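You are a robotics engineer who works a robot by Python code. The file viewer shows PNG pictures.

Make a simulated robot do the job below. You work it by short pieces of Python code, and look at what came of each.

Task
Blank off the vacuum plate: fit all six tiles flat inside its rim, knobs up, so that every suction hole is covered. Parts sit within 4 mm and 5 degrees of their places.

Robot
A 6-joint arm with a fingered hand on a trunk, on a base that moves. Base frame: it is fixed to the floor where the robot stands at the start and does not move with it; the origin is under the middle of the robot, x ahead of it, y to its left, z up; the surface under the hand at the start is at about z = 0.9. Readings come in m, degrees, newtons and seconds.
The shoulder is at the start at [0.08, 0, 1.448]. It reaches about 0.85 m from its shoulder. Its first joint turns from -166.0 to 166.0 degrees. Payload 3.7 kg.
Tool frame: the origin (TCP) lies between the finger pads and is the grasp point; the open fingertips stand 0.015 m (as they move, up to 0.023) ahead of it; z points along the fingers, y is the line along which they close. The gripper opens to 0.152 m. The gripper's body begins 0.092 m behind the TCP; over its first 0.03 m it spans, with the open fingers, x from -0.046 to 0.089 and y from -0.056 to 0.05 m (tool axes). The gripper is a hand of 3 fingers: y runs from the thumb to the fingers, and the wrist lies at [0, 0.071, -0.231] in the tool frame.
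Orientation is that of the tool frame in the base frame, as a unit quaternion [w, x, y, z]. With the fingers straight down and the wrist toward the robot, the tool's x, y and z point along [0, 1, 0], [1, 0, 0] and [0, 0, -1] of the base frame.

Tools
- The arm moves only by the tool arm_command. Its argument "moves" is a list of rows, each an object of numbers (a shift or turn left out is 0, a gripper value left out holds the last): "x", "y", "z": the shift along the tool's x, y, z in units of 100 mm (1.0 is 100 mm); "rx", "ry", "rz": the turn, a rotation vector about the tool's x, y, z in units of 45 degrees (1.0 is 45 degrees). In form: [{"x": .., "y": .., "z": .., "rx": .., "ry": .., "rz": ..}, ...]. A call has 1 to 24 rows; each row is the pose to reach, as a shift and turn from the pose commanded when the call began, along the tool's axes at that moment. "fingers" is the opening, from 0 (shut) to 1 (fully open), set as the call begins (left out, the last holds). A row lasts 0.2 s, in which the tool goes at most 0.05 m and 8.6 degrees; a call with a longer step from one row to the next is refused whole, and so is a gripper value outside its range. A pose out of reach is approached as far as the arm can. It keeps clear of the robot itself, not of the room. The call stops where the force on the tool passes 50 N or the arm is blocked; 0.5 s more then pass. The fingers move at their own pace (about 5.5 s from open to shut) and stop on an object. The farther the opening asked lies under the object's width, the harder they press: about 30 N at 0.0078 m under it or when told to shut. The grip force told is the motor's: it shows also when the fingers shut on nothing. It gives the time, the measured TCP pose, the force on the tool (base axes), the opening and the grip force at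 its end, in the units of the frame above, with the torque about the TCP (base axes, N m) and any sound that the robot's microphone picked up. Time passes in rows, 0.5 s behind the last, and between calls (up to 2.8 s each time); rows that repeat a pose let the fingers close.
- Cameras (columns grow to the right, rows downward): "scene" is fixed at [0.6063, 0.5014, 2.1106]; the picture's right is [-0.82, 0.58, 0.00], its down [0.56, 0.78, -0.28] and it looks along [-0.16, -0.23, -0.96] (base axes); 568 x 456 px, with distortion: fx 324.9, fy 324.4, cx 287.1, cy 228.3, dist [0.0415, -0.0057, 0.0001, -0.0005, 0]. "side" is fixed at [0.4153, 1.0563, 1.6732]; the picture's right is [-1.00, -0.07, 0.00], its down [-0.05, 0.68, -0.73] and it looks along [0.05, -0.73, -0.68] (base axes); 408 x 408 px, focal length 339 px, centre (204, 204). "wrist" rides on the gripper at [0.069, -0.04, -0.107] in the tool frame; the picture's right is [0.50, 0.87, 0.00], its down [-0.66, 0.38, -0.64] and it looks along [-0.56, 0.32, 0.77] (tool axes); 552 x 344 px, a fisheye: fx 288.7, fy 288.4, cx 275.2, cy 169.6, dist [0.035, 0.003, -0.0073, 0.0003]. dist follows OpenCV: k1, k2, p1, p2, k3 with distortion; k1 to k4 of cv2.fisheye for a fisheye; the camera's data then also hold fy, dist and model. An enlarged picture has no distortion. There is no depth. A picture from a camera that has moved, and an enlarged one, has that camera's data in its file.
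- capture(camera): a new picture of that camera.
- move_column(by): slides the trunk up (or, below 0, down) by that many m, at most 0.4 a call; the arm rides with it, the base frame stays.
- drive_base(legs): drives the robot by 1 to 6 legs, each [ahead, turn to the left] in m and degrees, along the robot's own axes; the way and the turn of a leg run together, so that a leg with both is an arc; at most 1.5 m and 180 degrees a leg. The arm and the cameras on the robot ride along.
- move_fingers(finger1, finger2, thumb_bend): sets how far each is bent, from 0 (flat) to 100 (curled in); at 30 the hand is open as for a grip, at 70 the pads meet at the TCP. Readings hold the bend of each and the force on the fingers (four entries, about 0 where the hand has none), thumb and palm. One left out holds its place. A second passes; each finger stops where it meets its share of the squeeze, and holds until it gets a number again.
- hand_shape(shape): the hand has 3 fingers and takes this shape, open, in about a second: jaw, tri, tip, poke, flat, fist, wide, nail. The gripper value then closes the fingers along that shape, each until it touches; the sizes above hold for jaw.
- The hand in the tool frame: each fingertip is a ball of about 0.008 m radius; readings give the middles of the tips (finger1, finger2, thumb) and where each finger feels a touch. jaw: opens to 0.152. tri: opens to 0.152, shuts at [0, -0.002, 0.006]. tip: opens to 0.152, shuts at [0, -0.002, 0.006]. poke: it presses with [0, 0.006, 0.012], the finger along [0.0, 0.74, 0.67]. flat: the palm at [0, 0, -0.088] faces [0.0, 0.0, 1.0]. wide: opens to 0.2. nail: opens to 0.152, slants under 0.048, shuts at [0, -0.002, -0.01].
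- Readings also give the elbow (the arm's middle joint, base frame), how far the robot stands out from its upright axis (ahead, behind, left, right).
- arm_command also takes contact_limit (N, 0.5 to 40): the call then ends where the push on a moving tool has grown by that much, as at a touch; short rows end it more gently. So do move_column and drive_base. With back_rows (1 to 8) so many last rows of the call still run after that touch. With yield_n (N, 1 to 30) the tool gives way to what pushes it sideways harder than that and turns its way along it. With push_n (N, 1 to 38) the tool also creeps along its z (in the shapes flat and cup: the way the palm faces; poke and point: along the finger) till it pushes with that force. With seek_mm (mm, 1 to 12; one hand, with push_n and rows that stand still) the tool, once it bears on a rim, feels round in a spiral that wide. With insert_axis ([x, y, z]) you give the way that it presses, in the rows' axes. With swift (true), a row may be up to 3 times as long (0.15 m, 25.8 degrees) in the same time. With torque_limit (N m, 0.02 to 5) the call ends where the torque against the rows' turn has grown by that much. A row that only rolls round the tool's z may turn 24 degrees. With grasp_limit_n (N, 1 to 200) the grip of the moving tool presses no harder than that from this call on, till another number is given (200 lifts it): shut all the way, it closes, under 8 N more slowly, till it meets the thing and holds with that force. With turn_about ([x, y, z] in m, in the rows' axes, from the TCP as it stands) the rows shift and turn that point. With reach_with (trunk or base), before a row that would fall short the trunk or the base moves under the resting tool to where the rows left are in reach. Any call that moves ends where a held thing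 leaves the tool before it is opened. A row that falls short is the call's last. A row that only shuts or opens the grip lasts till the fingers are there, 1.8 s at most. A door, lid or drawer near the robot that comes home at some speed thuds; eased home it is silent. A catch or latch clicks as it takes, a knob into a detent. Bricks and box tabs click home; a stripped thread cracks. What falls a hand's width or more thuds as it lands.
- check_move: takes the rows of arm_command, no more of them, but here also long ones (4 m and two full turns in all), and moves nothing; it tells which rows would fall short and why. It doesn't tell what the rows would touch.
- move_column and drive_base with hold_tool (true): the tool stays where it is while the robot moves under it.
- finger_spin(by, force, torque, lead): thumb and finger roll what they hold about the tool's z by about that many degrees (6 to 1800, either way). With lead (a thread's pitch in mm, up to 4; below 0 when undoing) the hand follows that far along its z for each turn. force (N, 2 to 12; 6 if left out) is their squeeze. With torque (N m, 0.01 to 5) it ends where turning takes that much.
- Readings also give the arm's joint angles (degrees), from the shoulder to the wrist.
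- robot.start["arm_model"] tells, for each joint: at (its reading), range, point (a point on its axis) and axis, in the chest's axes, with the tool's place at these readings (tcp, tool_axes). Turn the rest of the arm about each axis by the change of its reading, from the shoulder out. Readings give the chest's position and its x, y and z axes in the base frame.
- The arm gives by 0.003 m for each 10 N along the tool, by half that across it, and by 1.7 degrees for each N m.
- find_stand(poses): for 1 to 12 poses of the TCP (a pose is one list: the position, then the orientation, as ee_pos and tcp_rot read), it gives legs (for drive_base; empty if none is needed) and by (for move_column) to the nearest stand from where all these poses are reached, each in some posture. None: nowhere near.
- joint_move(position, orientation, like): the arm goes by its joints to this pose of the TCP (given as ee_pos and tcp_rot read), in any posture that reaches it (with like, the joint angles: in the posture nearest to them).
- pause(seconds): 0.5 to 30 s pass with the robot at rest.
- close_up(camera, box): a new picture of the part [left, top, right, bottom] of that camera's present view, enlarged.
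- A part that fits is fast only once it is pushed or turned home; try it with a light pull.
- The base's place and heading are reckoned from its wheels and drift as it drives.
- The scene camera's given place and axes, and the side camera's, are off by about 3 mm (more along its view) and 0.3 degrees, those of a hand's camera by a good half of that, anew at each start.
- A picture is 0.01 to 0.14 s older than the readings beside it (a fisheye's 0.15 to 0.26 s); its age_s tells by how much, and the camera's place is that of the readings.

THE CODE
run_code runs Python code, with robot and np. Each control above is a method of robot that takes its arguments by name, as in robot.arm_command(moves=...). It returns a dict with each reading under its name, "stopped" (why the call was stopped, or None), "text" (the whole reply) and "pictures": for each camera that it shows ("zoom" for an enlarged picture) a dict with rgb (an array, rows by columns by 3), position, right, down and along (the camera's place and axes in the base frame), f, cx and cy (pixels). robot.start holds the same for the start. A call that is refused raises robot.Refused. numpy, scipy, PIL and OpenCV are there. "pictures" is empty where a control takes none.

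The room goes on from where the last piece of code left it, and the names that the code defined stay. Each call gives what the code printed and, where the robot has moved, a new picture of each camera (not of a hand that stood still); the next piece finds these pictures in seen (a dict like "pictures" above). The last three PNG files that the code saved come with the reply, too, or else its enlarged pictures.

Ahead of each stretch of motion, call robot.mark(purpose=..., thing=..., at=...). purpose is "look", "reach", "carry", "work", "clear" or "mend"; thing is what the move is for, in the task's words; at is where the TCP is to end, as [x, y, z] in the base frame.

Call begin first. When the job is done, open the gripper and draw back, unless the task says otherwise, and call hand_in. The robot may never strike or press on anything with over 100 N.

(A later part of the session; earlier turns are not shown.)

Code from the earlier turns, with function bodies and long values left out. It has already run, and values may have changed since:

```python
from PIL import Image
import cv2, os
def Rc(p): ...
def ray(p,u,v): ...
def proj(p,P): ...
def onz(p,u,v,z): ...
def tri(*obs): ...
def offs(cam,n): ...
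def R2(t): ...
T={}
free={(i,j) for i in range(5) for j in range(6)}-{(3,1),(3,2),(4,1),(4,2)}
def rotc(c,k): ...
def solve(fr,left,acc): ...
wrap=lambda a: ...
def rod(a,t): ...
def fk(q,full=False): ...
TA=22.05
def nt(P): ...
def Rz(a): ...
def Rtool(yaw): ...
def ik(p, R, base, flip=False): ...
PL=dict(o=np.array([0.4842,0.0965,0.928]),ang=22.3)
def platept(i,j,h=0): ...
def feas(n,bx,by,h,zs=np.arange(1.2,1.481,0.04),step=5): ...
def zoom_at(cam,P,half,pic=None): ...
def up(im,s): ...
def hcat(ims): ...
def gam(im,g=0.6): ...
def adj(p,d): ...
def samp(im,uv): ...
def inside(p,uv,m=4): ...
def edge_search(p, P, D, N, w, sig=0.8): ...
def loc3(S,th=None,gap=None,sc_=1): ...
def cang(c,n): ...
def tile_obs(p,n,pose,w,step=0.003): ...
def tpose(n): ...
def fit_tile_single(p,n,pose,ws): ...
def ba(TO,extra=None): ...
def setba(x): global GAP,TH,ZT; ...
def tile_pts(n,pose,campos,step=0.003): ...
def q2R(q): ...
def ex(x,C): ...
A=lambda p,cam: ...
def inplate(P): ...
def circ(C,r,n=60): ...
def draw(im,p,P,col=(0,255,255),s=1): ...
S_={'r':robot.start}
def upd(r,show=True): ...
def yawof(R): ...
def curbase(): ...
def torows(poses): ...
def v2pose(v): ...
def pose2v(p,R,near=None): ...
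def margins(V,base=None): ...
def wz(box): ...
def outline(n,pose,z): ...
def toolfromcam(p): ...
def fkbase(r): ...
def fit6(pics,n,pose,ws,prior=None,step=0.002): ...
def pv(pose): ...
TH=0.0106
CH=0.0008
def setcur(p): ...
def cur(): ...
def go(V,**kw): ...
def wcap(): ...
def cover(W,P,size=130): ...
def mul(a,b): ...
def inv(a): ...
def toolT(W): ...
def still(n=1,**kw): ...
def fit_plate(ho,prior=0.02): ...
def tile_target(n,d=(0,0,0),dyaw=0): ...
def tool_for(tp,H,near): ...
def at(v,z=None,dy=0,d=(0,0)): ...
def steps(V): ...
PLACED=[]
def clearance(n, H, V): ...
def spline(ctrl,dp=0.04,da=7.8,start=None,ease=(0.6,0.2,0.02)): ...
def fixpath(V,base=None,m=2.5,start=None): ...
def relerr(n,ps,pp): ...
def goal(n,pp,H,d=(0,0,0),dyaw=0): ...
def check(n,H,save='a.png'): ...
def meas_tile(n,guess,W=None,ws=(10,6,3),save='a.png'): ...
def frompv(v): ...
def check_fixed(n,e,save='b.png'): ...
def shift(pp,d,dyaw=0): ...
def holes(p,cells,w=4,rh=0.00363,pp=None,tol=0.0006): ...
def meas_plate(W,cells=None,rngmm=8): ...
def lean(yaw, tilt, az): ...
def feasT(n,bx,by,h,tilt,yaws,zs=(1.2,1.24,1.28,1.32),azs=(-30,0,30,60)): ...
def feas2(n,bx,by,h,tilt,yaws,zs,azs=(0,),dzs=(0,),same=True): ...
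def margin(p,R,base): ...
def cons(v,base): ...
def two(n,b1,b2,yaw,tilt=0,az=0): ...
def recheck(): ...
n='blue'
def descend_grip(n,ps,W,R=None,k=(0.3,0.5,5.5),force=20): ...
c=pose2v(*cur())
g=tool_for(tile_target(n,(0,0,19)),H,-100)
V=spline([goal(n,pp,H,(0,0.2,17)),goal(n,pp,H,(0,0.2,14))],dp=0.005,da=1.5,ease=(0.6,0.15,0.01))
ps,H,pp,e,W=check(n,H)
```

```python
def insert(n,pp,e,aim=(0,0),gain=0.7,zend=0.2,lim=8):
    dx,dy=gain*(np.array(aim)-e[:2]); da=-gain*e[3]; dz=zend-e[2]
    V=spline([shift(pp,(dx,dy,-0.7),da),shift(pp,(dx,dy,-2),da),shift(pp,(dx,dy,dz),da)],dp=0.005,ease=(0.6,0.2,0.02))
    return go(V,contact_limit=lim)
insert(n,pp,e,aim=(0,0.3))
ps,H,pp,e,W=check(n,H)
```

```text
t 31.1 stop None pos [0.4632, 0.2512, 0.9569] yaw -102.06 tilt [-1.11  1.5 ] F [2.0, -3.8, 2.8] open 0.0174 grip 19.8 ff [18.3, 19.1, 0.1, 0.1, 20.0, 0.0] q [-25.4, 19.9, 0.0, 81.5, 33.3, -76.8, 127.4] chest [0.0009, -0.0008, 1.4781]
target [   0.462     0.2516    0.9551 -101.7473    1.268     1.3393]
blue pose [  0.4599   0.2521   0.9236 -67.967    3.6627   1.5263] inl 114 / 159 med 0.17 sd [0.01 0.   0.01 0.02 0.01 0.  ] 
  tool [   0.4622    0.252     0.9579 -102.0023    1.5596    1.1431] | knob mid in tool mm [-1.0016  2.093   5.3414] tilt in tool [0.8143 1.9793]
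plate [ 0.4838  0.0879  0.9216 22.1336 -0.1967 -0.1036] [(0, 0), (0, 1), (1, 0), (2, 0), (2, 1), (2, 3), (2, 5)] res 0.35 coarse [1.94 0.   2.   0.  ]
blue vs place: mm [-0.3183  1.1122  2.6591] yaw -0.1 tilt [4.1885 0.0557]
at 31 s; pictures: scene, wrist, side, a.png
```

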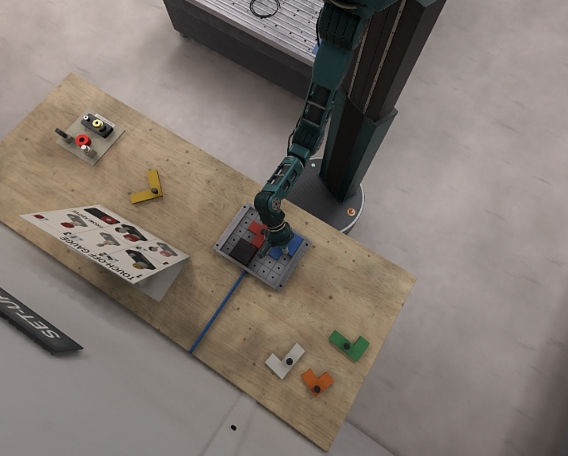

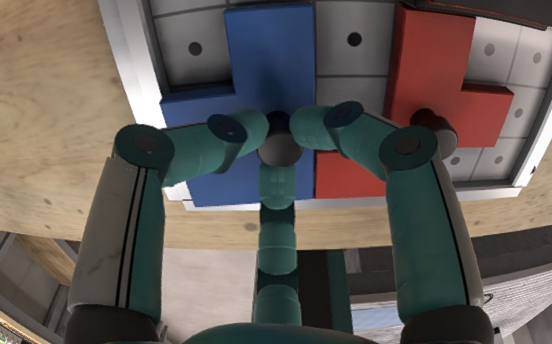

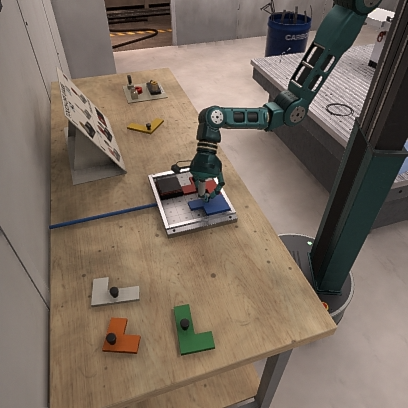

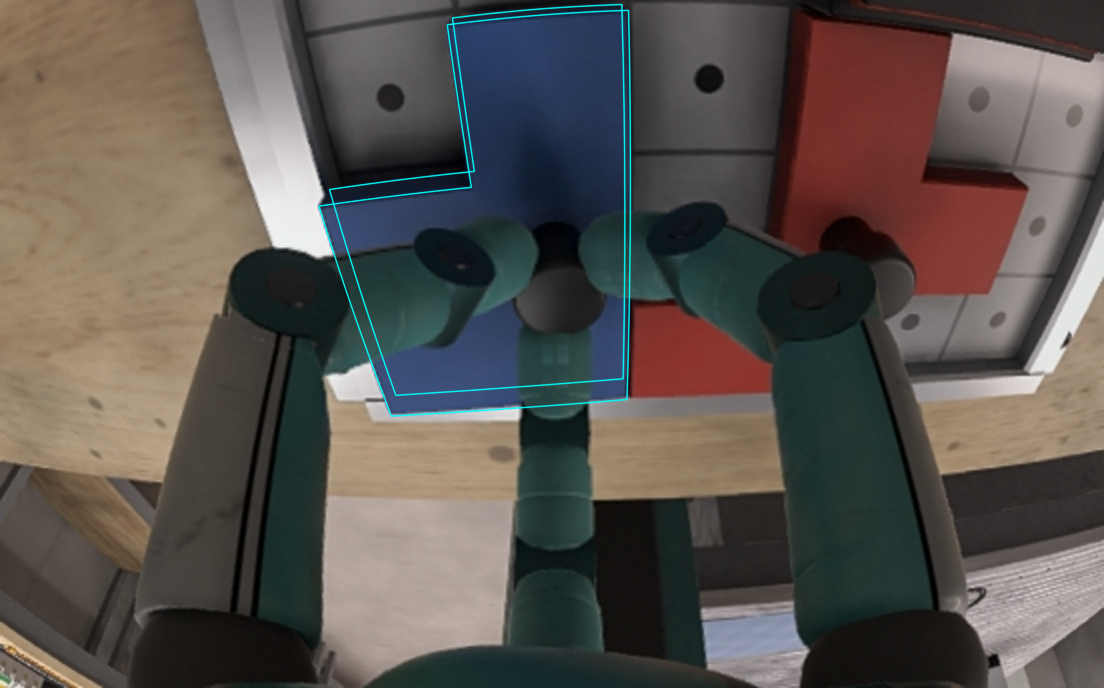

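```python
robot.mark(purpose='clear',thing='blue tile',at=[float(a) for a in cur()[0]])
still(2,fingers=0.24)
W=wcap(); H=mul(inv(toolT(W)),mul(pp,(Rz(90*T[n]['k']),np.r_[np.array(T[n]['cell'])*.04,0.001])))
ps,H,pp,e,W=check(n,H)
def others(pp,W,ns):
    out={}
    for m in ns:
        p_,_,_,_=meas_tile(m,mul(pp,(Rz(90*T[m]['k']),np.r_[np.array(T[m]['cell'])*.04,0.001])),W,ws=(2,2),save=None); out[m]=relerr(m,p_,pp)
    return out
others(pp,W,['red'])
Image.fromarray(up(zoom_at('side',platept(2,3),40)['rgb'],2)).save('b.png')
```

```text
t 33.1 stop None pos [0.4635, 0.2518, 0.9568] yaw -101.95 tilt [-1.11  1.5 ] F [-0.3, 0.4, -0.2] open 0.0357 grip 0.2 ff [0.0, 0.0, 0.1, 0.0, 0.1, 0.0] q [-25.4, 19.9, 0.0, 81.6, 33.4, -76.8, 127.4] chest [-0.0, 0.0012, 1.4782]
blue pose [  0.4617   0.2511   0.9218 -67.9014   0.5653   0.2062] inl 102 / 119 med 0.07 sd [0.01 0.01 0.03 0.05 0.02 0.  ] 
  tool [   0.4616    0.2515    0.9576 -101.9327    1.4244    1.2012] | knob mid in tool mm [0.5797 0.8037 6.7804] tilt in tool [-1.151  -0.6348]
plate [ 0.4835  0.0865  0.9217 22.2019 -0.3196 -0.1183] [(0, 0), (1, 0), (2, 0), (2, 1), (2, 3), (2, 5)] res 0.23 coarse [ 1.67 -1.    0.    0.  ]
blue vs place: mm [2.0754 0.5954 1.0615] yaw -0.1 tilt [ 0.9418 -0.0339]
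red pose [   0.4896    0.1759    0.9223 -157.9154   -0.267    -0.0429] inl 116 / 153 med 0.11 sd [0.01 0.02 0.02 0.01 0.02 0.01] 
  tool [   0.4616    0.2515    0.9576 -101.9327    1.4244    1.2012] | knob mid in tool mm [43.122  68.2333  3.8223] tilt in tool [-1.5666 -1.3974]
red vs place: mm [-0.574   0.4173  1.1009] yaw -0.12 tilt [0.0771 0.0499]
at 33 s; pictures: scene, wrist, side, a.png, b.png
```

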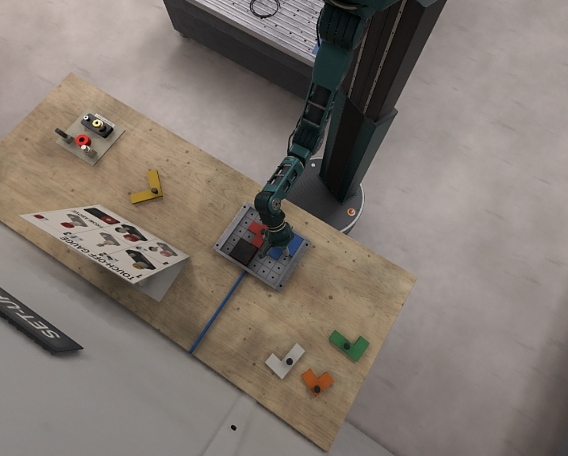

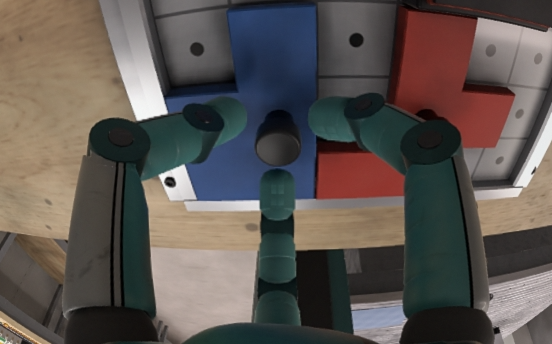

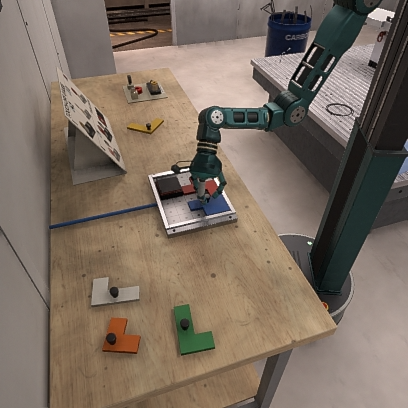

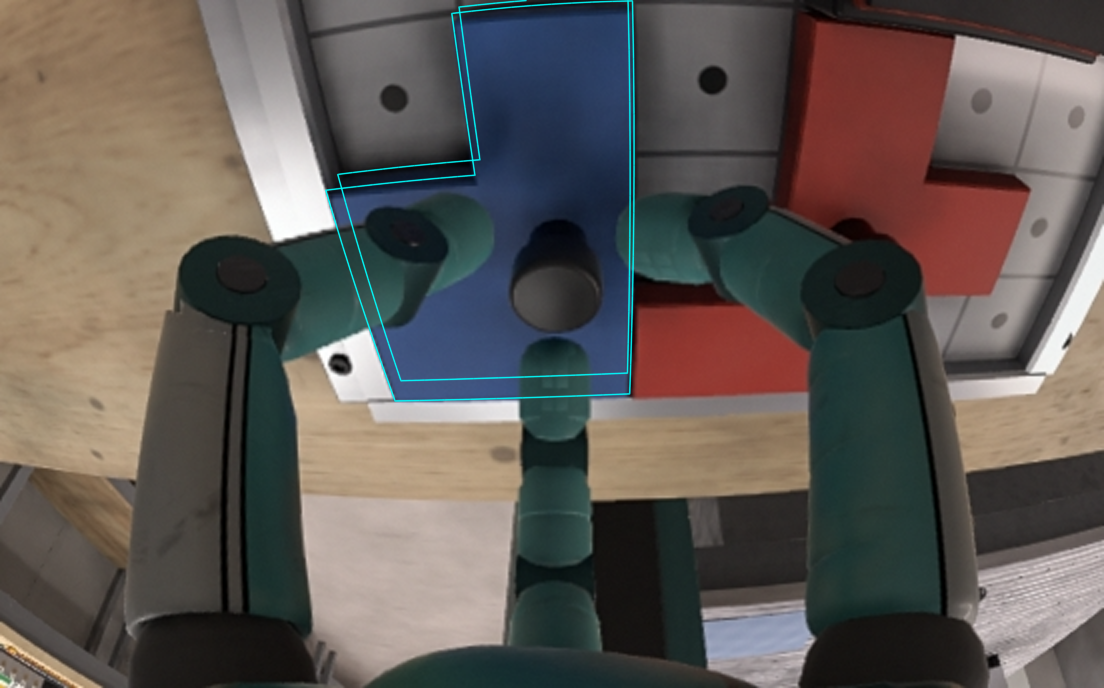

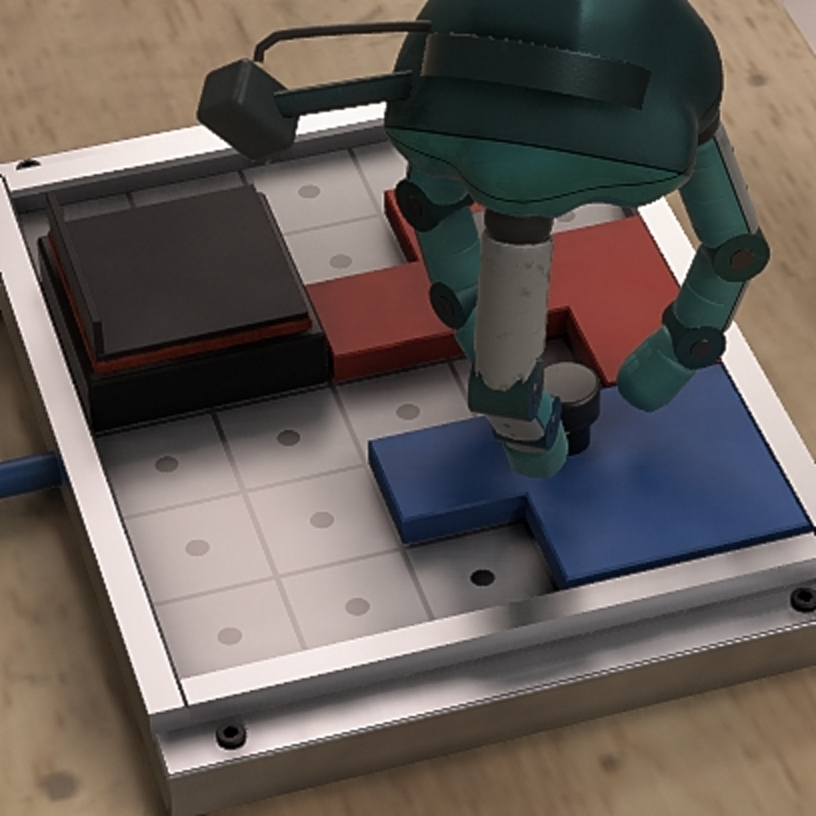

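```python
def nominal(m,pp,d=(0,0,1.0),dyaw=0): return mul(pp,(Rz(90*T[m]['k']+dyaw),np.r_[np.array(T[m]['cell'])*.04,0]+np.array(d)/1e3))
def overlay(m,pose,boxes,fn='a.png'):
    ims=[]
    for b in boxes:
        p=A(wz(b),'wrist'); i=np.ascontiguousarray(gam(p['rgb'],0.5))
        for z in (0,TH-CH):
            X=outline(m,pose,z)
            for uv in proj(p,X): 
                if abs(uv).max()<2000: cv2.circle(i,(int(uv[0]*16),int(uv[1]*16)),24,(0,255,255) if z else (255,255,0),-1,cv2.LINE_AA,4)
        ims.append(i)
    Image.fromarray(hcat(ims)).save(fn)
overlay('blue',nominal('blue',pp),[[155,40,255,140],[220,0,325,100],[180,130,330,220]])
for dx in (-0.6,-0.3,0,0.3):
    p_,_,_,_=meas_tile('blue',nominal('blue',pp,(dx,0.3,1)),W,ws=(1,),save=None); relerr('blue',p_,pp)
```

```text
blue pose [  0.4598   0.2502   0.9219 -67.918   -0.2693  -0.0824] inl 111 / 151 med 0.16 sd [0.   0.   0.01 0.02 0.01 0.  ] 
  tool [   0.4616    0.2515    0.9576 -101.9327    1.4244    1.2012] | knob mid in tool mm [-1.391   1.7229  6.7753] tilt in tool [-1.6057 -1.3914]
blue vs place: mm [-0.0958  0.4933  1.0965] yaw -0.12 tilt [0.0602 0.0142]
blue pose [  0.4598   0.2502   0.9219 -67.9215  -0.284   -0.1141] inl 127 / 151 med 0.11 sd [0.   0.   0.01 0.02 0.01 0.  ] 
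  tool [   0.4616    0.2515    0.9576 -101.9327    1.4244    1.2012] | knob mid in tool mm [-1.4073  1.7183  6.7719] tilt in tool [-1.6397 -1.3992]
blue vs place: mm [-0.0946  0.4932  1.1004] yaw -0.12 tilt [ 0.0345 -0.0096]
blue pose [  0.4598   0.2502   0.9219 -67.9166  -0.2853  -0.1193] inl 128 / 149 med 0.11 sd [0.   0.   0.01 0.02 0.01 0.  ] 
  tool [   0.4616    0.2515    0.9576 -101.9327    1.4244    1.2012] | knob mid in tool mm [-1.4074  1.7225  6.7683] tilt in tool [-1.645  -1.3994]
blue vs place: mm [-0.0949  0.488   1.104 ] yaw -0.12 tilt [ 0.0314 -0.0139]
blue pose [  0.4598   0.2502   0.9219 -67.9179  -0.2917  -0.1143] inl 122 / 152 med 0.13 sd [0.   0.   0.01 0.02 0.01 0.  ] 
  tool [   0.4616    0.2515    0.9576 -101.9327    1.4244    1.2012] | knob mid in tool mm [-1.4067  1.7139  6.7737] tilt in tool [-1.6415 -1.4067]
blue vs place: mm [-0.093   0.493   1.0987] yaw -0.12 tilt [ 0.0273 -0.0069]
at 33 s; pictures: a.png
```

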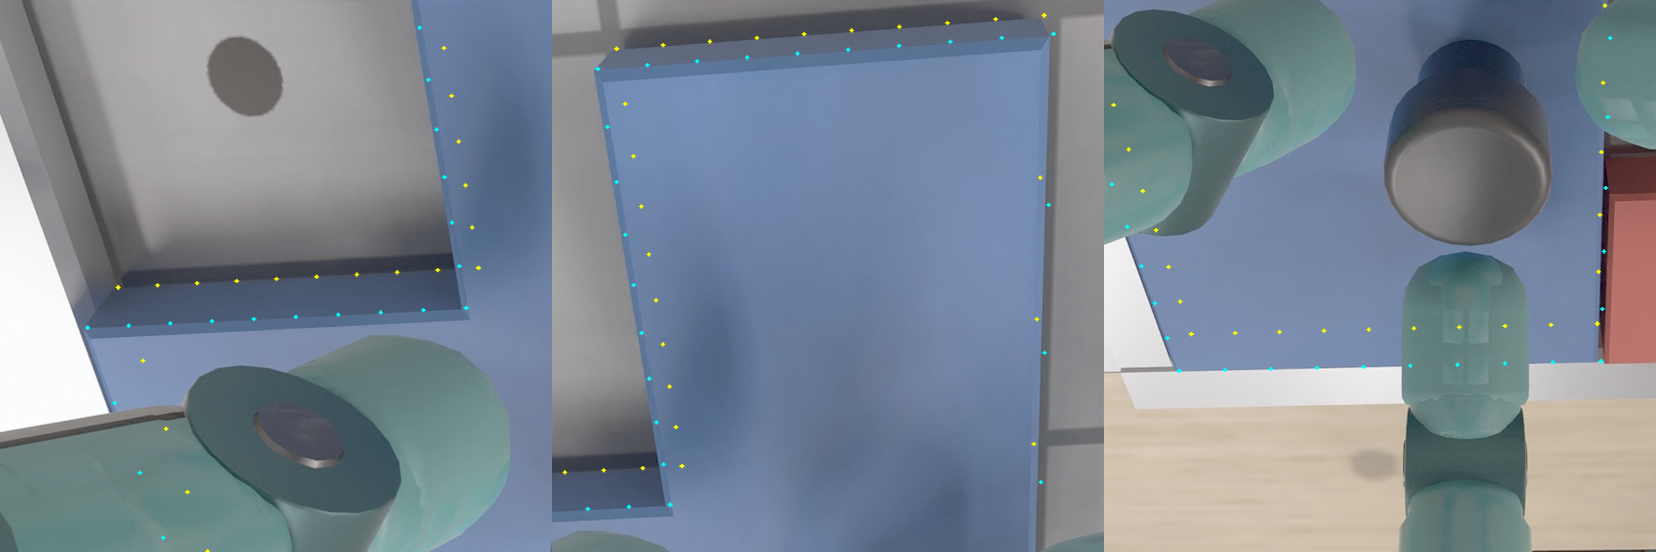

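```python
PLACED.append('blue'); recheck()
n='yellow'; c=pose2v(*cur()); g=np.r_[T[n]['xy']-[0.12,0],0.968+0.15,-115,0,0]
print(two(n,(0.12,0,0,1.328),(*(R2(TA)@[0.12,0.32]),TA,1.40),-115))
V=spline([at(c,0.98),at(c,1.02),np.r_[0.57,0.02,1.1,-110,0,0],g],dp=0.047,ease=(0.6,0.2)); print(V,margins(V),steps(V))
assert min(margins(V))>1
robot.mark(purpose='reach',thing='yellow tile',at=[float(T[n]['xy'][0]),float(T[n]['xy'][1]),0.937])
r=go(V); assert not r['stopped']
r=upd(robot.drive_base(legs=[[0.12,0]])); print(r['text'])
```

```text
yellow [ 0.1 -0.8  0. ] 115 0.34
green [0.4 0.5 0. ] 91 0.2
white [-0.1  0.1  0. ] 112 0.44
orange [0.1 0.2 0. ] 94 0.58
[7, 12, 13, 11]
[[   0.4616    0.2515    0.9719 -101.9327    1.4244    1.2012]
 [   0.4616    0.2515    1.0004 -101.9332    1.4243    1.2011]
 [   0.473     0.2271    1.0226 -102.7826    1.2744    1.0747]
 [   0.489     0.193     1.0386 -103.9738    1.064     0.8973]
 [   0.5059    0.1569    1.0525 -105.2301    0.8422    0.7102]
 [   0.523     0.1198    1.0652 -106.5089    0.6203    0.5231]
 [   0.5389    0.0808    1.0762 -107.7435    0.4391    0.3703]
 [   0.5533    0.0401    1.0854 -108.9249    0.2992    0.2523]
 [   0.5667   -0.0017    1.0933 -110.0588    0.1928    0.1626]
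 [   0.579    -0.0443    1.1001 -111.1508    0.1142    0.0963]
 [   0.5906   -0.0875    1.1058 -112.2061    0.0588    0.0496]
 [   0.6014   -0.1311    1.1108 -113.229     0.0231    0.0195]
 [   0.6115   -0.1751    1.115  -114.2232    0.0044    0.0037]
 [   0.6174   -0.2016    1.1173 -114.8073    0.0003    0.0002]
 [   0.6193   -0.2104    1.118  -115.        0.        0.    ]] [35, 31, 25, 21, 17, 14, 12, 10, 8, 8, 8, 9, 12, 15, 13] (np.float64(0.04533238989583964), np.float64(1.3113018421822535))
t 36.6 stop None pos [0.6204, -0.2094, 1.1154] yaw -114.71 tilt [-0.11  0.02] F [-0.6, -0.8, 0.3] open 0.0356 grip 0.0 ff [0.0, 0.0, 0.1, 0.1, 0.0, 0.0] q [28.1, 61.1, 0.0, 36.9, 40.4, -98.4, 92.8] chest [-0.0, 0.0011, 1.4782]
target [   0.6193   -0.2104    1.118  -115.        0.        0.    ]
t 38.0 stop None pos [0.7365, -0.2109, 1.119] yaw -114.96 tilt [0.02 0.11] F [-0.1, -0.8, 0.6] open 0.0356 grip 0.1 ff [0.0, 0.1, 0.0, 0.1, 0.0, 0.0] q [28.1, 61.0, 0.0, 37.2, 40.4, -98.4, 92.9] chest [0.1142, -0.0006, 1.478]
time_s: 38.0
ee_pos: [0.7365, -0.2109, 1.119]
tcp_rot: [-0.001, 0.976, -0.216, 0.0]
contact_force: [-0.1, -0.8, 0.6]
wrist_torque: [0.01, -0.11, 0.01]
opening: 0.0356
gripper_force: 0.1
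shape: jaw
bend: [61.0, 61.0, 60.0]
finger forces: [0.0, 0.1, 0.0, 0.1, 0.0, 0.0]
fingertips: [[0.0232, 0.0142, 0.0058], [-0.0229, 0.0137, 0.0059], [-0.0006, -0.0262, 0.0061]]
joint angles: [28.1, 61.0, 0.0, 37.2, 40.4, -98.4, 92.9]
elbow: [0.4813, -0.1493, 1.3411]
trunk travel left (down, up): [-0.839, 0.001]
robot x, y, heading: [0.1204, -0.0021, -0.1]
stands out: [0.725, 0.268, 0.304, 0.333]
chest position: [0.1142, -0.0006, 1.478]
chest axes: [[1.0, -0.001, 0.0043], [0.001, 1.0, -0.0001], [-0.0043, 0.0001, 1.0]]
at 38 s; pictures: scene, wrist, side, 396_zoom.png, 397_zoom.png, 398_zoom.png
```

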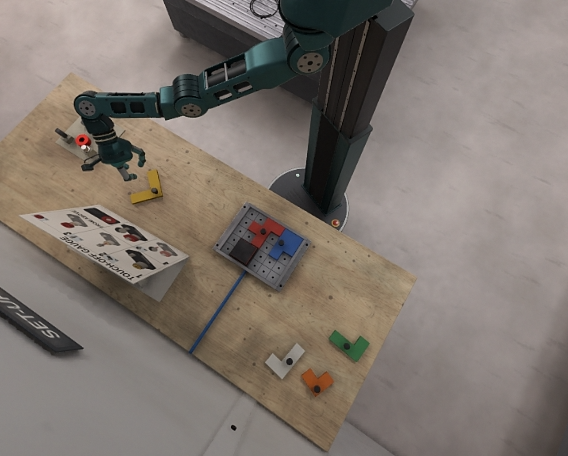

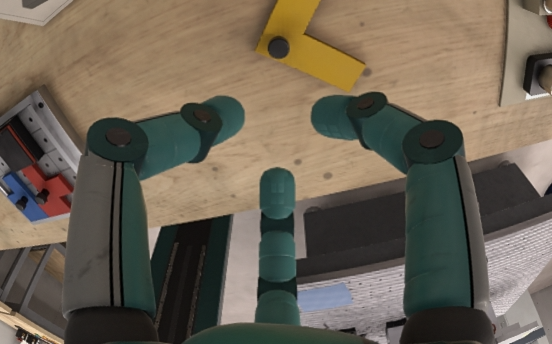

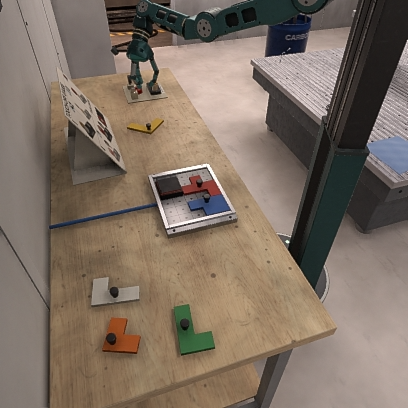

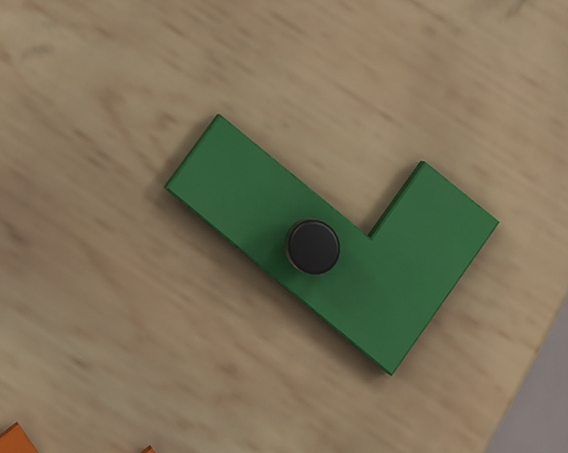

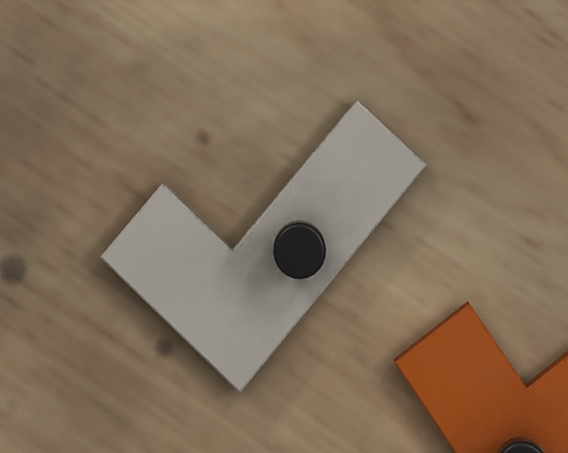

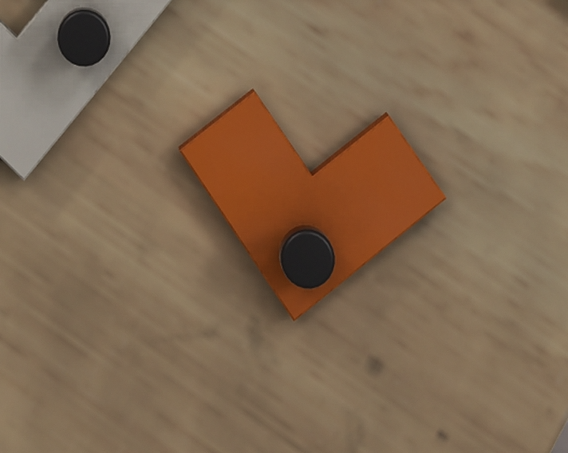

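```python
r=upd(robot.move_column(by=-0.15)); print(r['chest axes'])
ps,H,W,im=meas_tile(n,tpose(n))
```

```text
t 40.3 stop None pos [0.7402, -0.2104, 0.9676] yaw -114.82 tilt [-0.2   0.16] F [-0.4, 0.6, 0.2] open 0.0356 grip 0.0 ff [0.0, 0.0, 0.0, 0.1, 0.0, 0.0] q [28.1, 61.1, 0.0, 37.2, 40.4, -98.5, 92.9] chest [0.1191, -0.0012, 1.3269]
[[1.0, -0.0009, 0.0003], [0.0009, 1.0, 0.0], [-0.0003, 0.0, 1.0]]
yellow pose [  0.7364  -0.2141   0.9032 -18.6962  -0.1577  -0.0728] inl 129 / 134 med 0.05 sd [0.01 0.   0.03 0.03 0.03 0.01] 
  tool [   0.7397   -0.2114    0.9672 -114.8923   -0.0405    0.1473] | knob mid in tool mm [-1.8874  3.7137 34.9725] tilt in tool [-0.249  -0.0137]
at 40 s; pictures: scene, wrist, side, a.png
```

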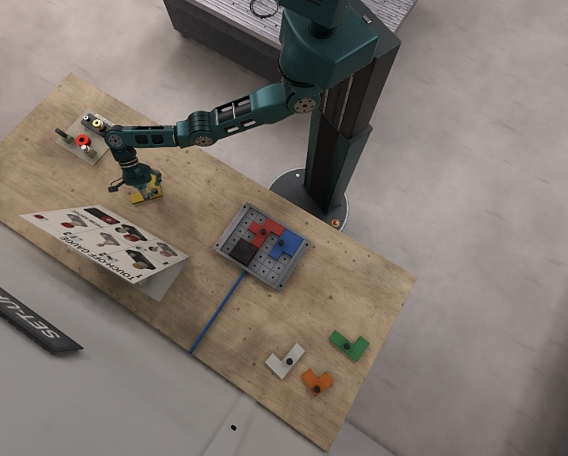

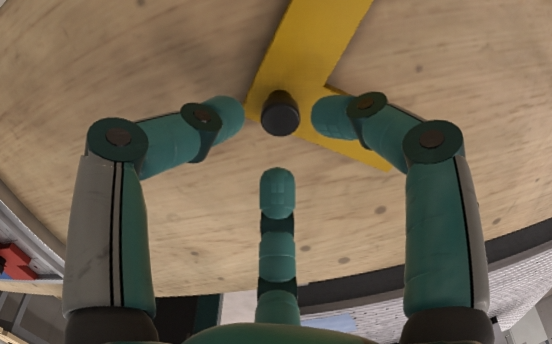

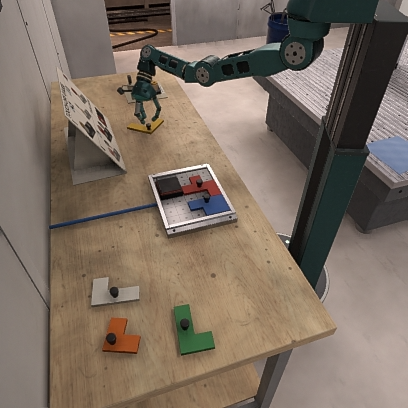

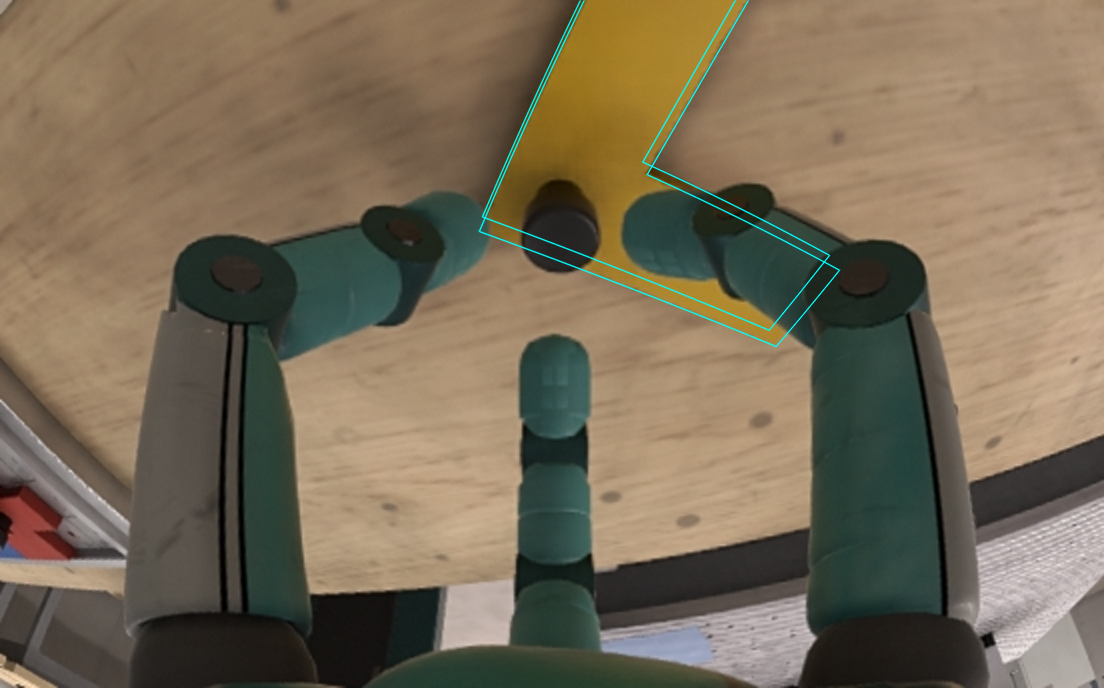

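```python
ps,H,W=descend_grip(n,ps,W,force=28)
print(S_['r']['robot x, y, heading'],S_['r']['chest axes'])
```

```text
[12, 12, 10, 8, 8]
t 41.7 stop None pos [0.7384, -0.2102, 0.9363] yaw -114.82 tilt [-0.22  0.05] F [-0.1, 0.1, -0.5] open 0.0356 grip 0.1 ff [0.0, 0.0, 0.0, 0.0, 0.1, 0.0] q [28.4, 60.6, 0.0, 31.7, 39.9, -94.2, 88.9] chest [0.1196, -0.0013, 1.3269]
target [   0.7363   -0.2135    0.9377 -114.8923    0.        0.    ]
t 43.1 stop None pos [0.7382, -0.2102, 0.9358] yaw -114.82 tilt [-0.34  0.07] F [-0.6, 0.0, 0.3] open 0.0173 grip 19.1 ff [17.3, 16.6, 0.0, 0.0, 17.3, 0.0] q [28.4, 60.6, 0.0, 31.7, 40.0, -94.1, 88.9] chest [0.1195, -0.0014, 1.3269]
[[0.0095, 0.0047, 0.006], [-0.0087, 0.005, 0.0059], [-0.0006, -0.0108, 0.0068]]
yellow pose [  0.7364  -0.2125   0.9014 -18.1716  -0.3387  -0.0949] inl 100 / 107 med 0.07 sd [0.02 0.01 0.03 0.04 0.03 0.01] 
  tool [   0.7361   -0.212     0.9349 -114.8976   -0.021     0.1484] | knob mid in tool mm [0.3852 0.1421 4.5535] tilt in tool [-0.3544 -0.1858]
[0.1206, -0.0021, -0.1] [[1.0, -0.0009, -0.0001], [0.0009, 1.0, 0.0001], [0.0001, -0.0001, 1.0]]
at 43 s; pictures: scene, wrist, side, a.png
```

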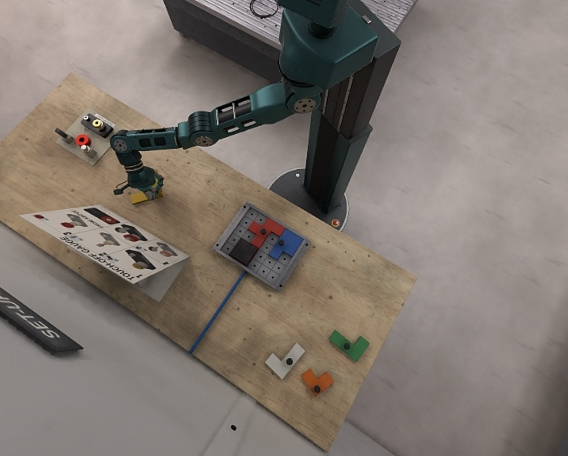

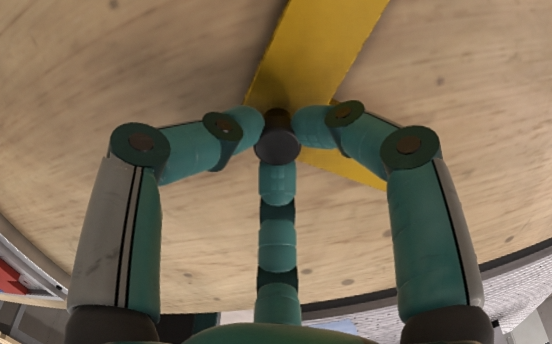

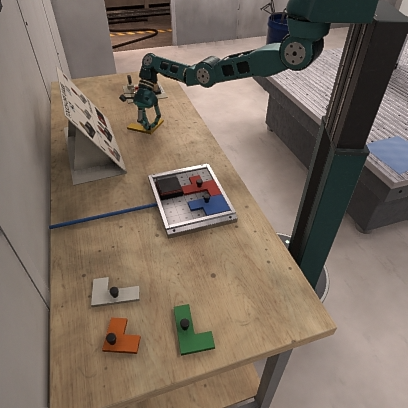

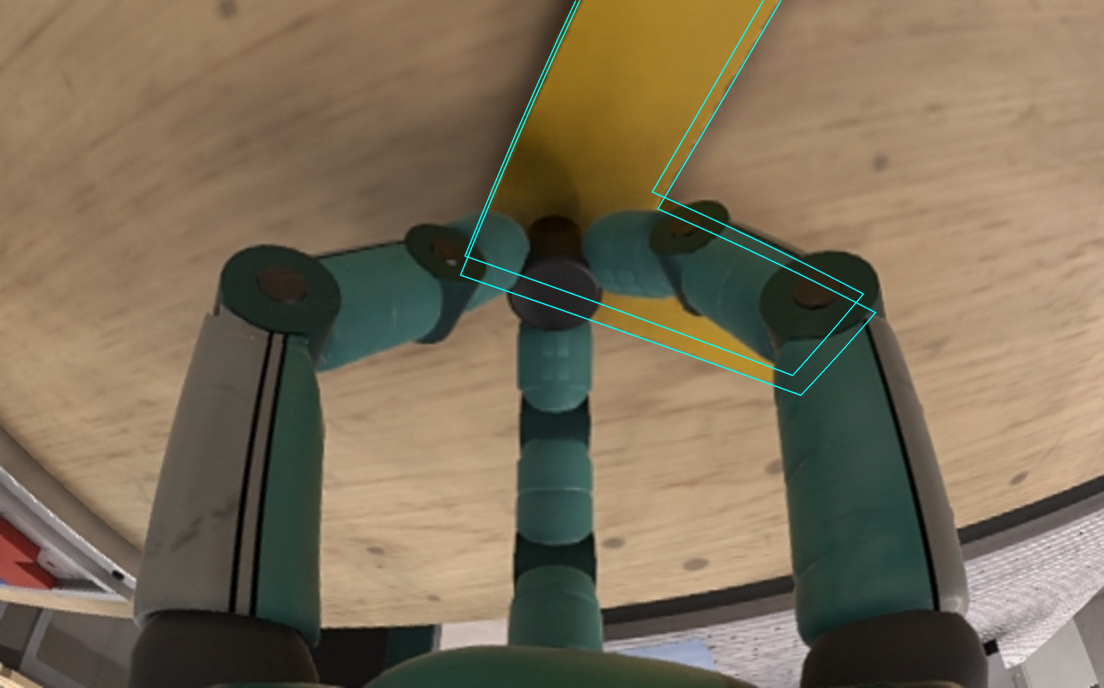

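```python
robot.mark(purpose='carry',thing='yellow tile',at=[float(a) for a in platept(4,5,0.035)])
r=upd(robot.move_column(by=0.09))
W=wcap(); ps,H,W,im=meas_tile(n,mul(toolT(W),H),W); setcur(W)
cz=r['chest position'][2]
Bxy=R2(TA)@[0.12,0.315]; Axy=np.array([0.1206,-0.002]); dd=Bxy-Axy; hd=np.degrees(np.arctan2(dd[1],dd[0])); print(hd,np.linalg.norm(dd))
path=[(*Axy,h,cz) for h in np.linspace(0,hd,5)]+[(*(Axy+s*dd),hd,cz) for s in (.25,.5,.75,1)]+[(*Bxy,h,cz) for h in np.linspace(hd,TA,4)[1:]]
for P in [(0.57,0.08),(0.59,0.1)]:
    for yaw in (-115,-125):
        X=np.r_[R2(TA)@P,1.025]; print(P,yaw,[round(margin(X,Rtool(yaw),b)) for b in path],[round(ik(X,Rtool(yaw),b)[0][0]) for b in path])
```

```text
t 44.9 stop None pos [0.7382, -0.2126, 1.026] yaw -114.82 tilt [-0.2   0.16] F [0.0, -0.2, -1.5] open 0.0183 grip 28.0 ff [24.7, 24.7, 0.0, 0.1, 27.4, 0.0] q [28.4, 60.7, 0.0, 31.7, 40.0, -94.2, 88.9] chest [0.121, -0.0017, 1.4186]
yellow pose [  0.7382  -0.2121   0.9928 -17.7361   1.5176   0.1147] inl 97 / 105 med 0.04 sd [0.02 0.01 0.03 0.05 0.03 0.01] 
  tool [   0.7381   -0.2125    1.026  -114.8255    0.0218    0.2437] | knob mid in tool mm [0.391  0.2465 4.254 ] tilt in tool [0.511  1.4117]
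110.63075830468114 0.36223995603886877
(0.57, 0.08) -115 [10, 14, 16, 17, 20, 15, 13, 12, 15, 8, 4, 2] [-40, -7, 27, 60, 89, 101, 113, 123, 131, 104, 74, 42]
(0.57, 0.08) -125 [1, 5, 10, 14, 16, 19, 17, 16, 19, 13, 8, 7] [-42, -9, 26, 58, 87, 100, 112, 122, 131, 103, 74, 41]
(0.59, 0.1) -115 [9, 13, 17, 20, 23, 18, 16, 15, 18, 11, 6, 4] [-42, -9, 25, 57, 86, 98, 110, 120, 128, 100, 70, 38]
(0.59, 0.1) -125 [0, 4, 9, 13, 15, 22, 19, 19, 22, 15, 10, 9] [-44, -11, 23, 55, 85, 97, 109, 119, 128, 100, 70, 37]
at 45 s; pictures: scene, wrist, side, a.png
```

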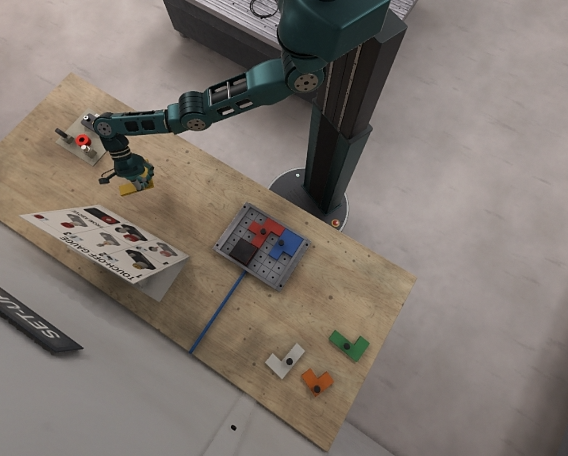

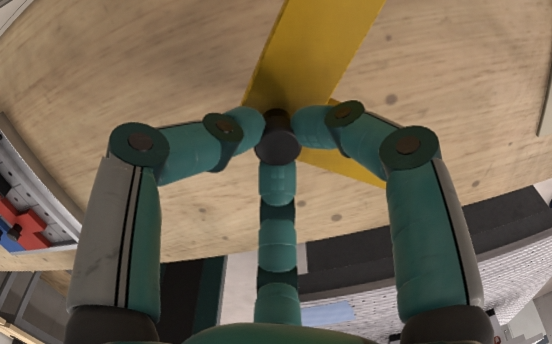

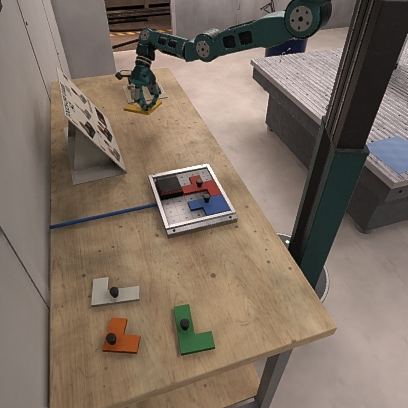

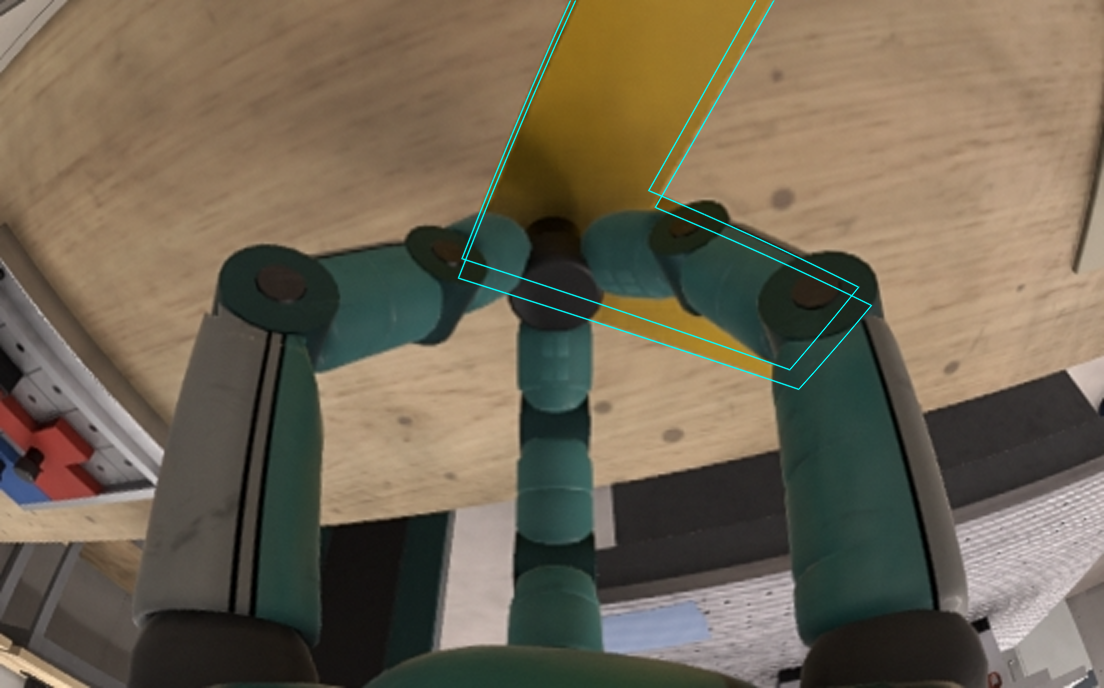

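```python
H1=np.r_[R2(TA)@[0.635,-0.155],1.025]; H2=H1+np.r_[dd,0]; yw=-145
print([round(margin(H1,Rtool(yw),b)) for b in path[:5]],[round(ik(H1,Rtool(yw),b)[0][0]) for b in path[:5]],[round(margin(H2,Rtool(yw),b)) for b in path[8:]])
V=spline([np.r_[H1,yw,0,0]],ease=(0.6,0.2)); print(margins(V),clearance(n,H,V))
assert min(margins(V))>3 and min(margin(H1,Rtool(yw),b) for b in path[:5])>3 and min(margin(H2,Rtool(yw),b) for b in path[8:])>3
r=go(V); assert not r['stopped']
r=upd(robot.drive_base(legs=[[0,110.7]],hold_tool=True)); print(r['text'])
```

```text
[13, 17, 21, 24, 26] [-8, 25, 57, 86, 113] [26, 24, 20, 16]
[18, 15, 15, 16, 17, 18, 20, 19, 14, 13] [270.8 232.3 194.  155.8 117.7  79.7  58.5  56.2  55.9  49.3]
t 47.2 stop None pos [0.6484, 0.0946, 1.0252] yaw -144.87 tilt [0.41 0.04] F [0.5, -0.3, -0.7] open 0.0183 grip 28.1 ff [24.7, 24.7, 0.0, 0.1, 27.2, 0.0] q [-8.2, 23.3, 0.0, 106.0, 16.9, -92.0, 159.3] chest [0.121, -0.0015, 1.4186]
target [   0.6467    0.0947    1.025  -145.        0.        0.    ]
t 64.0 stop None pos [0.6438, 0.1169, 1.0248] yaw -142.62 tilt [0.26 0.26] F [0.1, -0.2, -1.8] open 0.0183 grip 28.5 ff [25.0, 24.5, 0.1, 0.0, 26.9, 0.0] q [112.9, 39.6, 0.0, 75.4, 23.5, -81.7, 146.3] chest [0.121, -0.0014, 1.4186]
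time_s: 64.0
ee_pos: [0.6438, 0.1169, 1.0248]
tcp_rot: [-0.003, 0.896, -0.443, 0.001]
contact_force: [0.1, -0.2, -1.8]
wrist_torque: [0.03, 0.03, 0.0]
opening: 0.0183
gripper_force: 28.5
shape: jaw
bend: [67.0, 67.0, 65.0]
finger forces: [25.0, 24.5, 0.1, 0.0, 26.9, 0.0]
fingertips: [[0.0147, 0.0082, 0.0062], [-0.0129, 0.0072, 0.0052], [0.0, -0.0158, 0.0049]]
touch: [[0.0098, 0.0047, 0.0057], [-0.009, 0.0045, 0.0061], [0.0004, -0.0112, 0.0047]]
joint angles: [112.9, 39.6, 0.0, 75.4, 23.5, -81.7, 146.3]
elbow: [0.3336, 0.0738, 1.1759]
trunk travel left (down, up): [-0.778, 0.062]
robot x, y, heading: [0.1187, 0.0014, 112.9]
stands out: [0.268, 0.268, 0.304, 0.607]
chest position: [0.121, -0.0014, 1.4186]
chest axes: [[-0.3904, 0.9206, 0.0001], [-0.9206, -0.3904, 0.0003], [0.0003, 0.0, 1.0]]
at 64 s; pictures: scene, wrist, side
```

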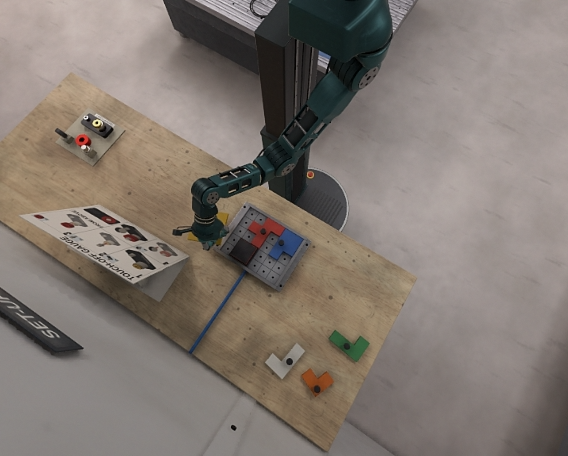

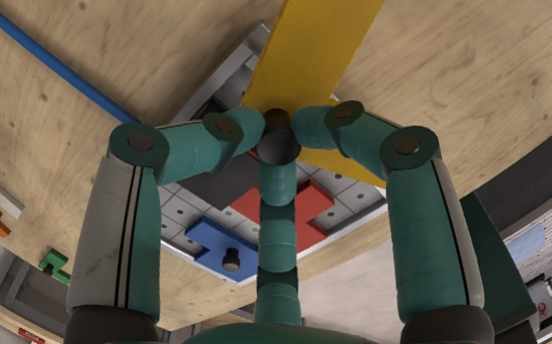

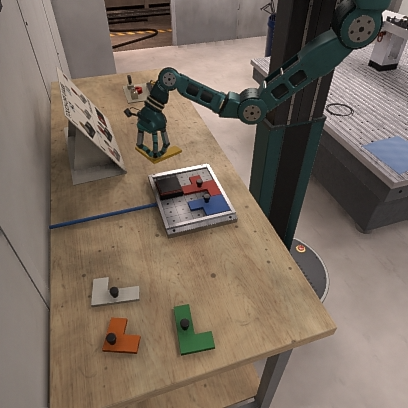

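```python
PLW=dict(PL)   # plate in the fixed cameras' frame
W=wcap(); ps,H,W,im=meas_tile(n,mul(toolT(W),H),W); setcur(W)
print(onz(A(W,'wrist'),231,265,PL['o'][2]+0.0355)-platept(1,4))
pp,ho=meas_plate(W,rngmm=22)
def drift(pp):
    # odometry frame <- fixed frame
    a=pv(pp)[3]-PLW['ang']; cm=np.array([0.08,0.1,0]); c_od=pp[0]@cm+pp[1]; c_w=Rz(PLW['ang'])@cm+PLW['o']
    D=(Rz(a),c_od-Rz(a)@c_w); b=curbase(); bw=mul(inv(D),(Rz(b[2]),np.r_[b[0],b[1],0]))
    print('drift deg',round(a,2),'at plate',(c_od-c_w)*1000,'true base (n,t,heading)',nt(bw[1])[:2],round(b[2]-a-TA,2)); return D
D=drift(pp)
for c_ in free: draw(im,A(W,'wrist'),circ(np.r_[np.array(c_)*.04,0],0.0036)@pp[0].T+pp[1],s=2)
Image.fromarray(im).save('a.png')
```

```text
yellow pose [  0.6428   0.1181   0.9918 -45.4574   2.0927  -0.8064] inl 97 / 105 med 0.05 sd [0.02 0.01 0.03 0.05 0.02 0.01] 
  tool [   0.6423    0.1176    1.0249 -142.5818    0.3866   -0.1329] | knob mid in tool mm [0.5282 0.2742 4.1633] tilt in tool [0.9459 1.5718]
[ 0.0033 -0.0027  0.0355]
plate [ 0.4825  0.0877  0.9218 22.3265 -0.1275  0.209 ] [(0, 0), (0, 1), (1, 3), (2, 3), (2, 5), (3, 4), (3, 5)] res 0.22 coarse [ 1.62 -1.    1.    0.  ]
drift deg 0.23 at plate [-2.4439  0.895  -0.4406] true base (n,t,heading) [ 0.1134 -0.0467] 90.7
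at 64 s; pictures: a.png
```

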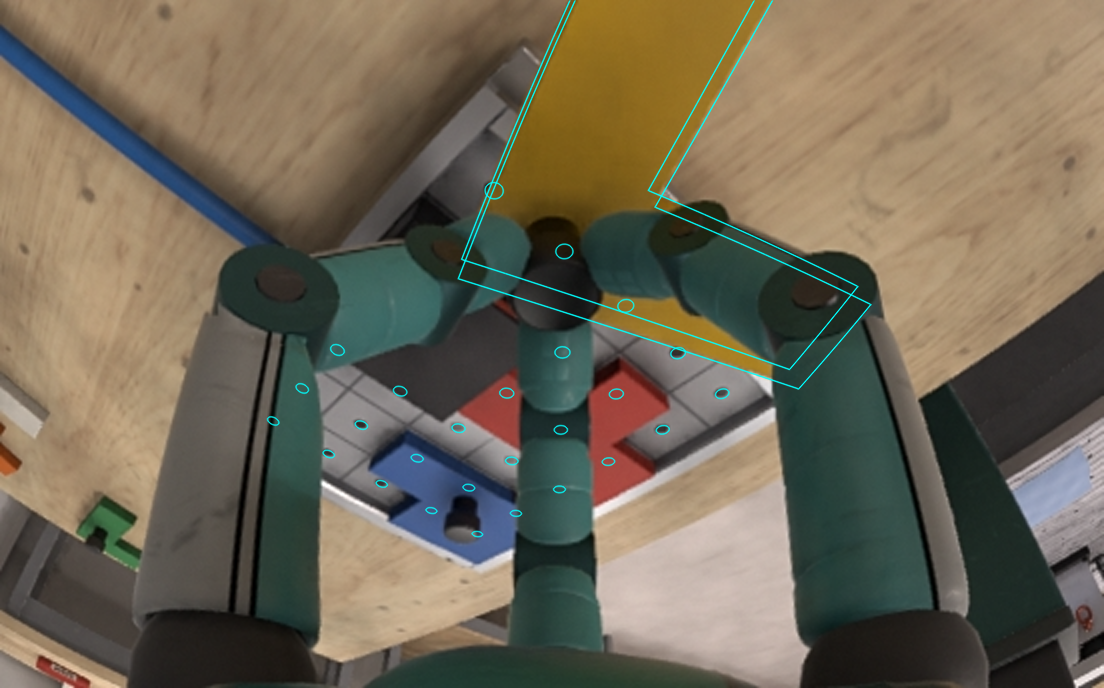

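```python
r=upd(robot.drive_base(legs=[[0.362,-4.6],[0,-7]])); print(r['robot x, y, heading'],r['chest axes'])
W=wcap(); ps,H,W,im=meas_tile(n,mul(toolT(W),H),W); setcur(W)
pp,ho=meas_plate(W,rngmm=20); D=drift(pp)
b=curbase(); print([round(margin(*cur(),(b[0],b[1],h,b[3]))) for h in np.linspace(b[2],24,6)])
```

```text
t 67.6 stop None pos [0.5251, 0.3492, 1.0239] yaw -154.42 tilt [0.44 0.27] F [-0.2, 0.3, -1.7] open 0.0183 grip 28.0 ff [25.1, 24.5, 0.1, 0.0, 26.9, 0.0] q [113.0, 39.5, 0.0, 75.4, 23.5, -81.6, 146.2] chest [-0.0097, 0.3404, 1.4172]
[-0.0133, 0.342, 101.3] [[-0.1941, 0.981, 0.0001], [-0.981, -0.1941, 0.0003], [0.0003, 0.0, 1.0]]
yellow pose [  0.5257   0.3507   0.9919 -57.2636   1.6225  -1.2495] inl 102 / 105 med 0.03 sd [0.01 0.01 0.03 0.05 0.02 0.01] 
  tool [   0.5251    0.3503    1.0251 -154.4296    0.3477   -0.2249] | knob mid in tool mm [0.357  0.245  4.2033] tilt in tool [0.7078 1.4747]
plate [ 0.4795  0.0867  0.9223 21.9522 -0.0782  0.2546] [(0, 1), (1, 3), (2, 3), (2, 5)] res 0.09 coarse [ 1.2 -5.   0.   0. ]
drift deg -0.15 at plate [-4.7315 -0.271   0.2128] true base (n,t,heading) [0.1225 0.3165] 79.29
[26, 25, 23, 22, 20, 18]
at 68 s; pictures: scene, wrist, side, a.png
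```

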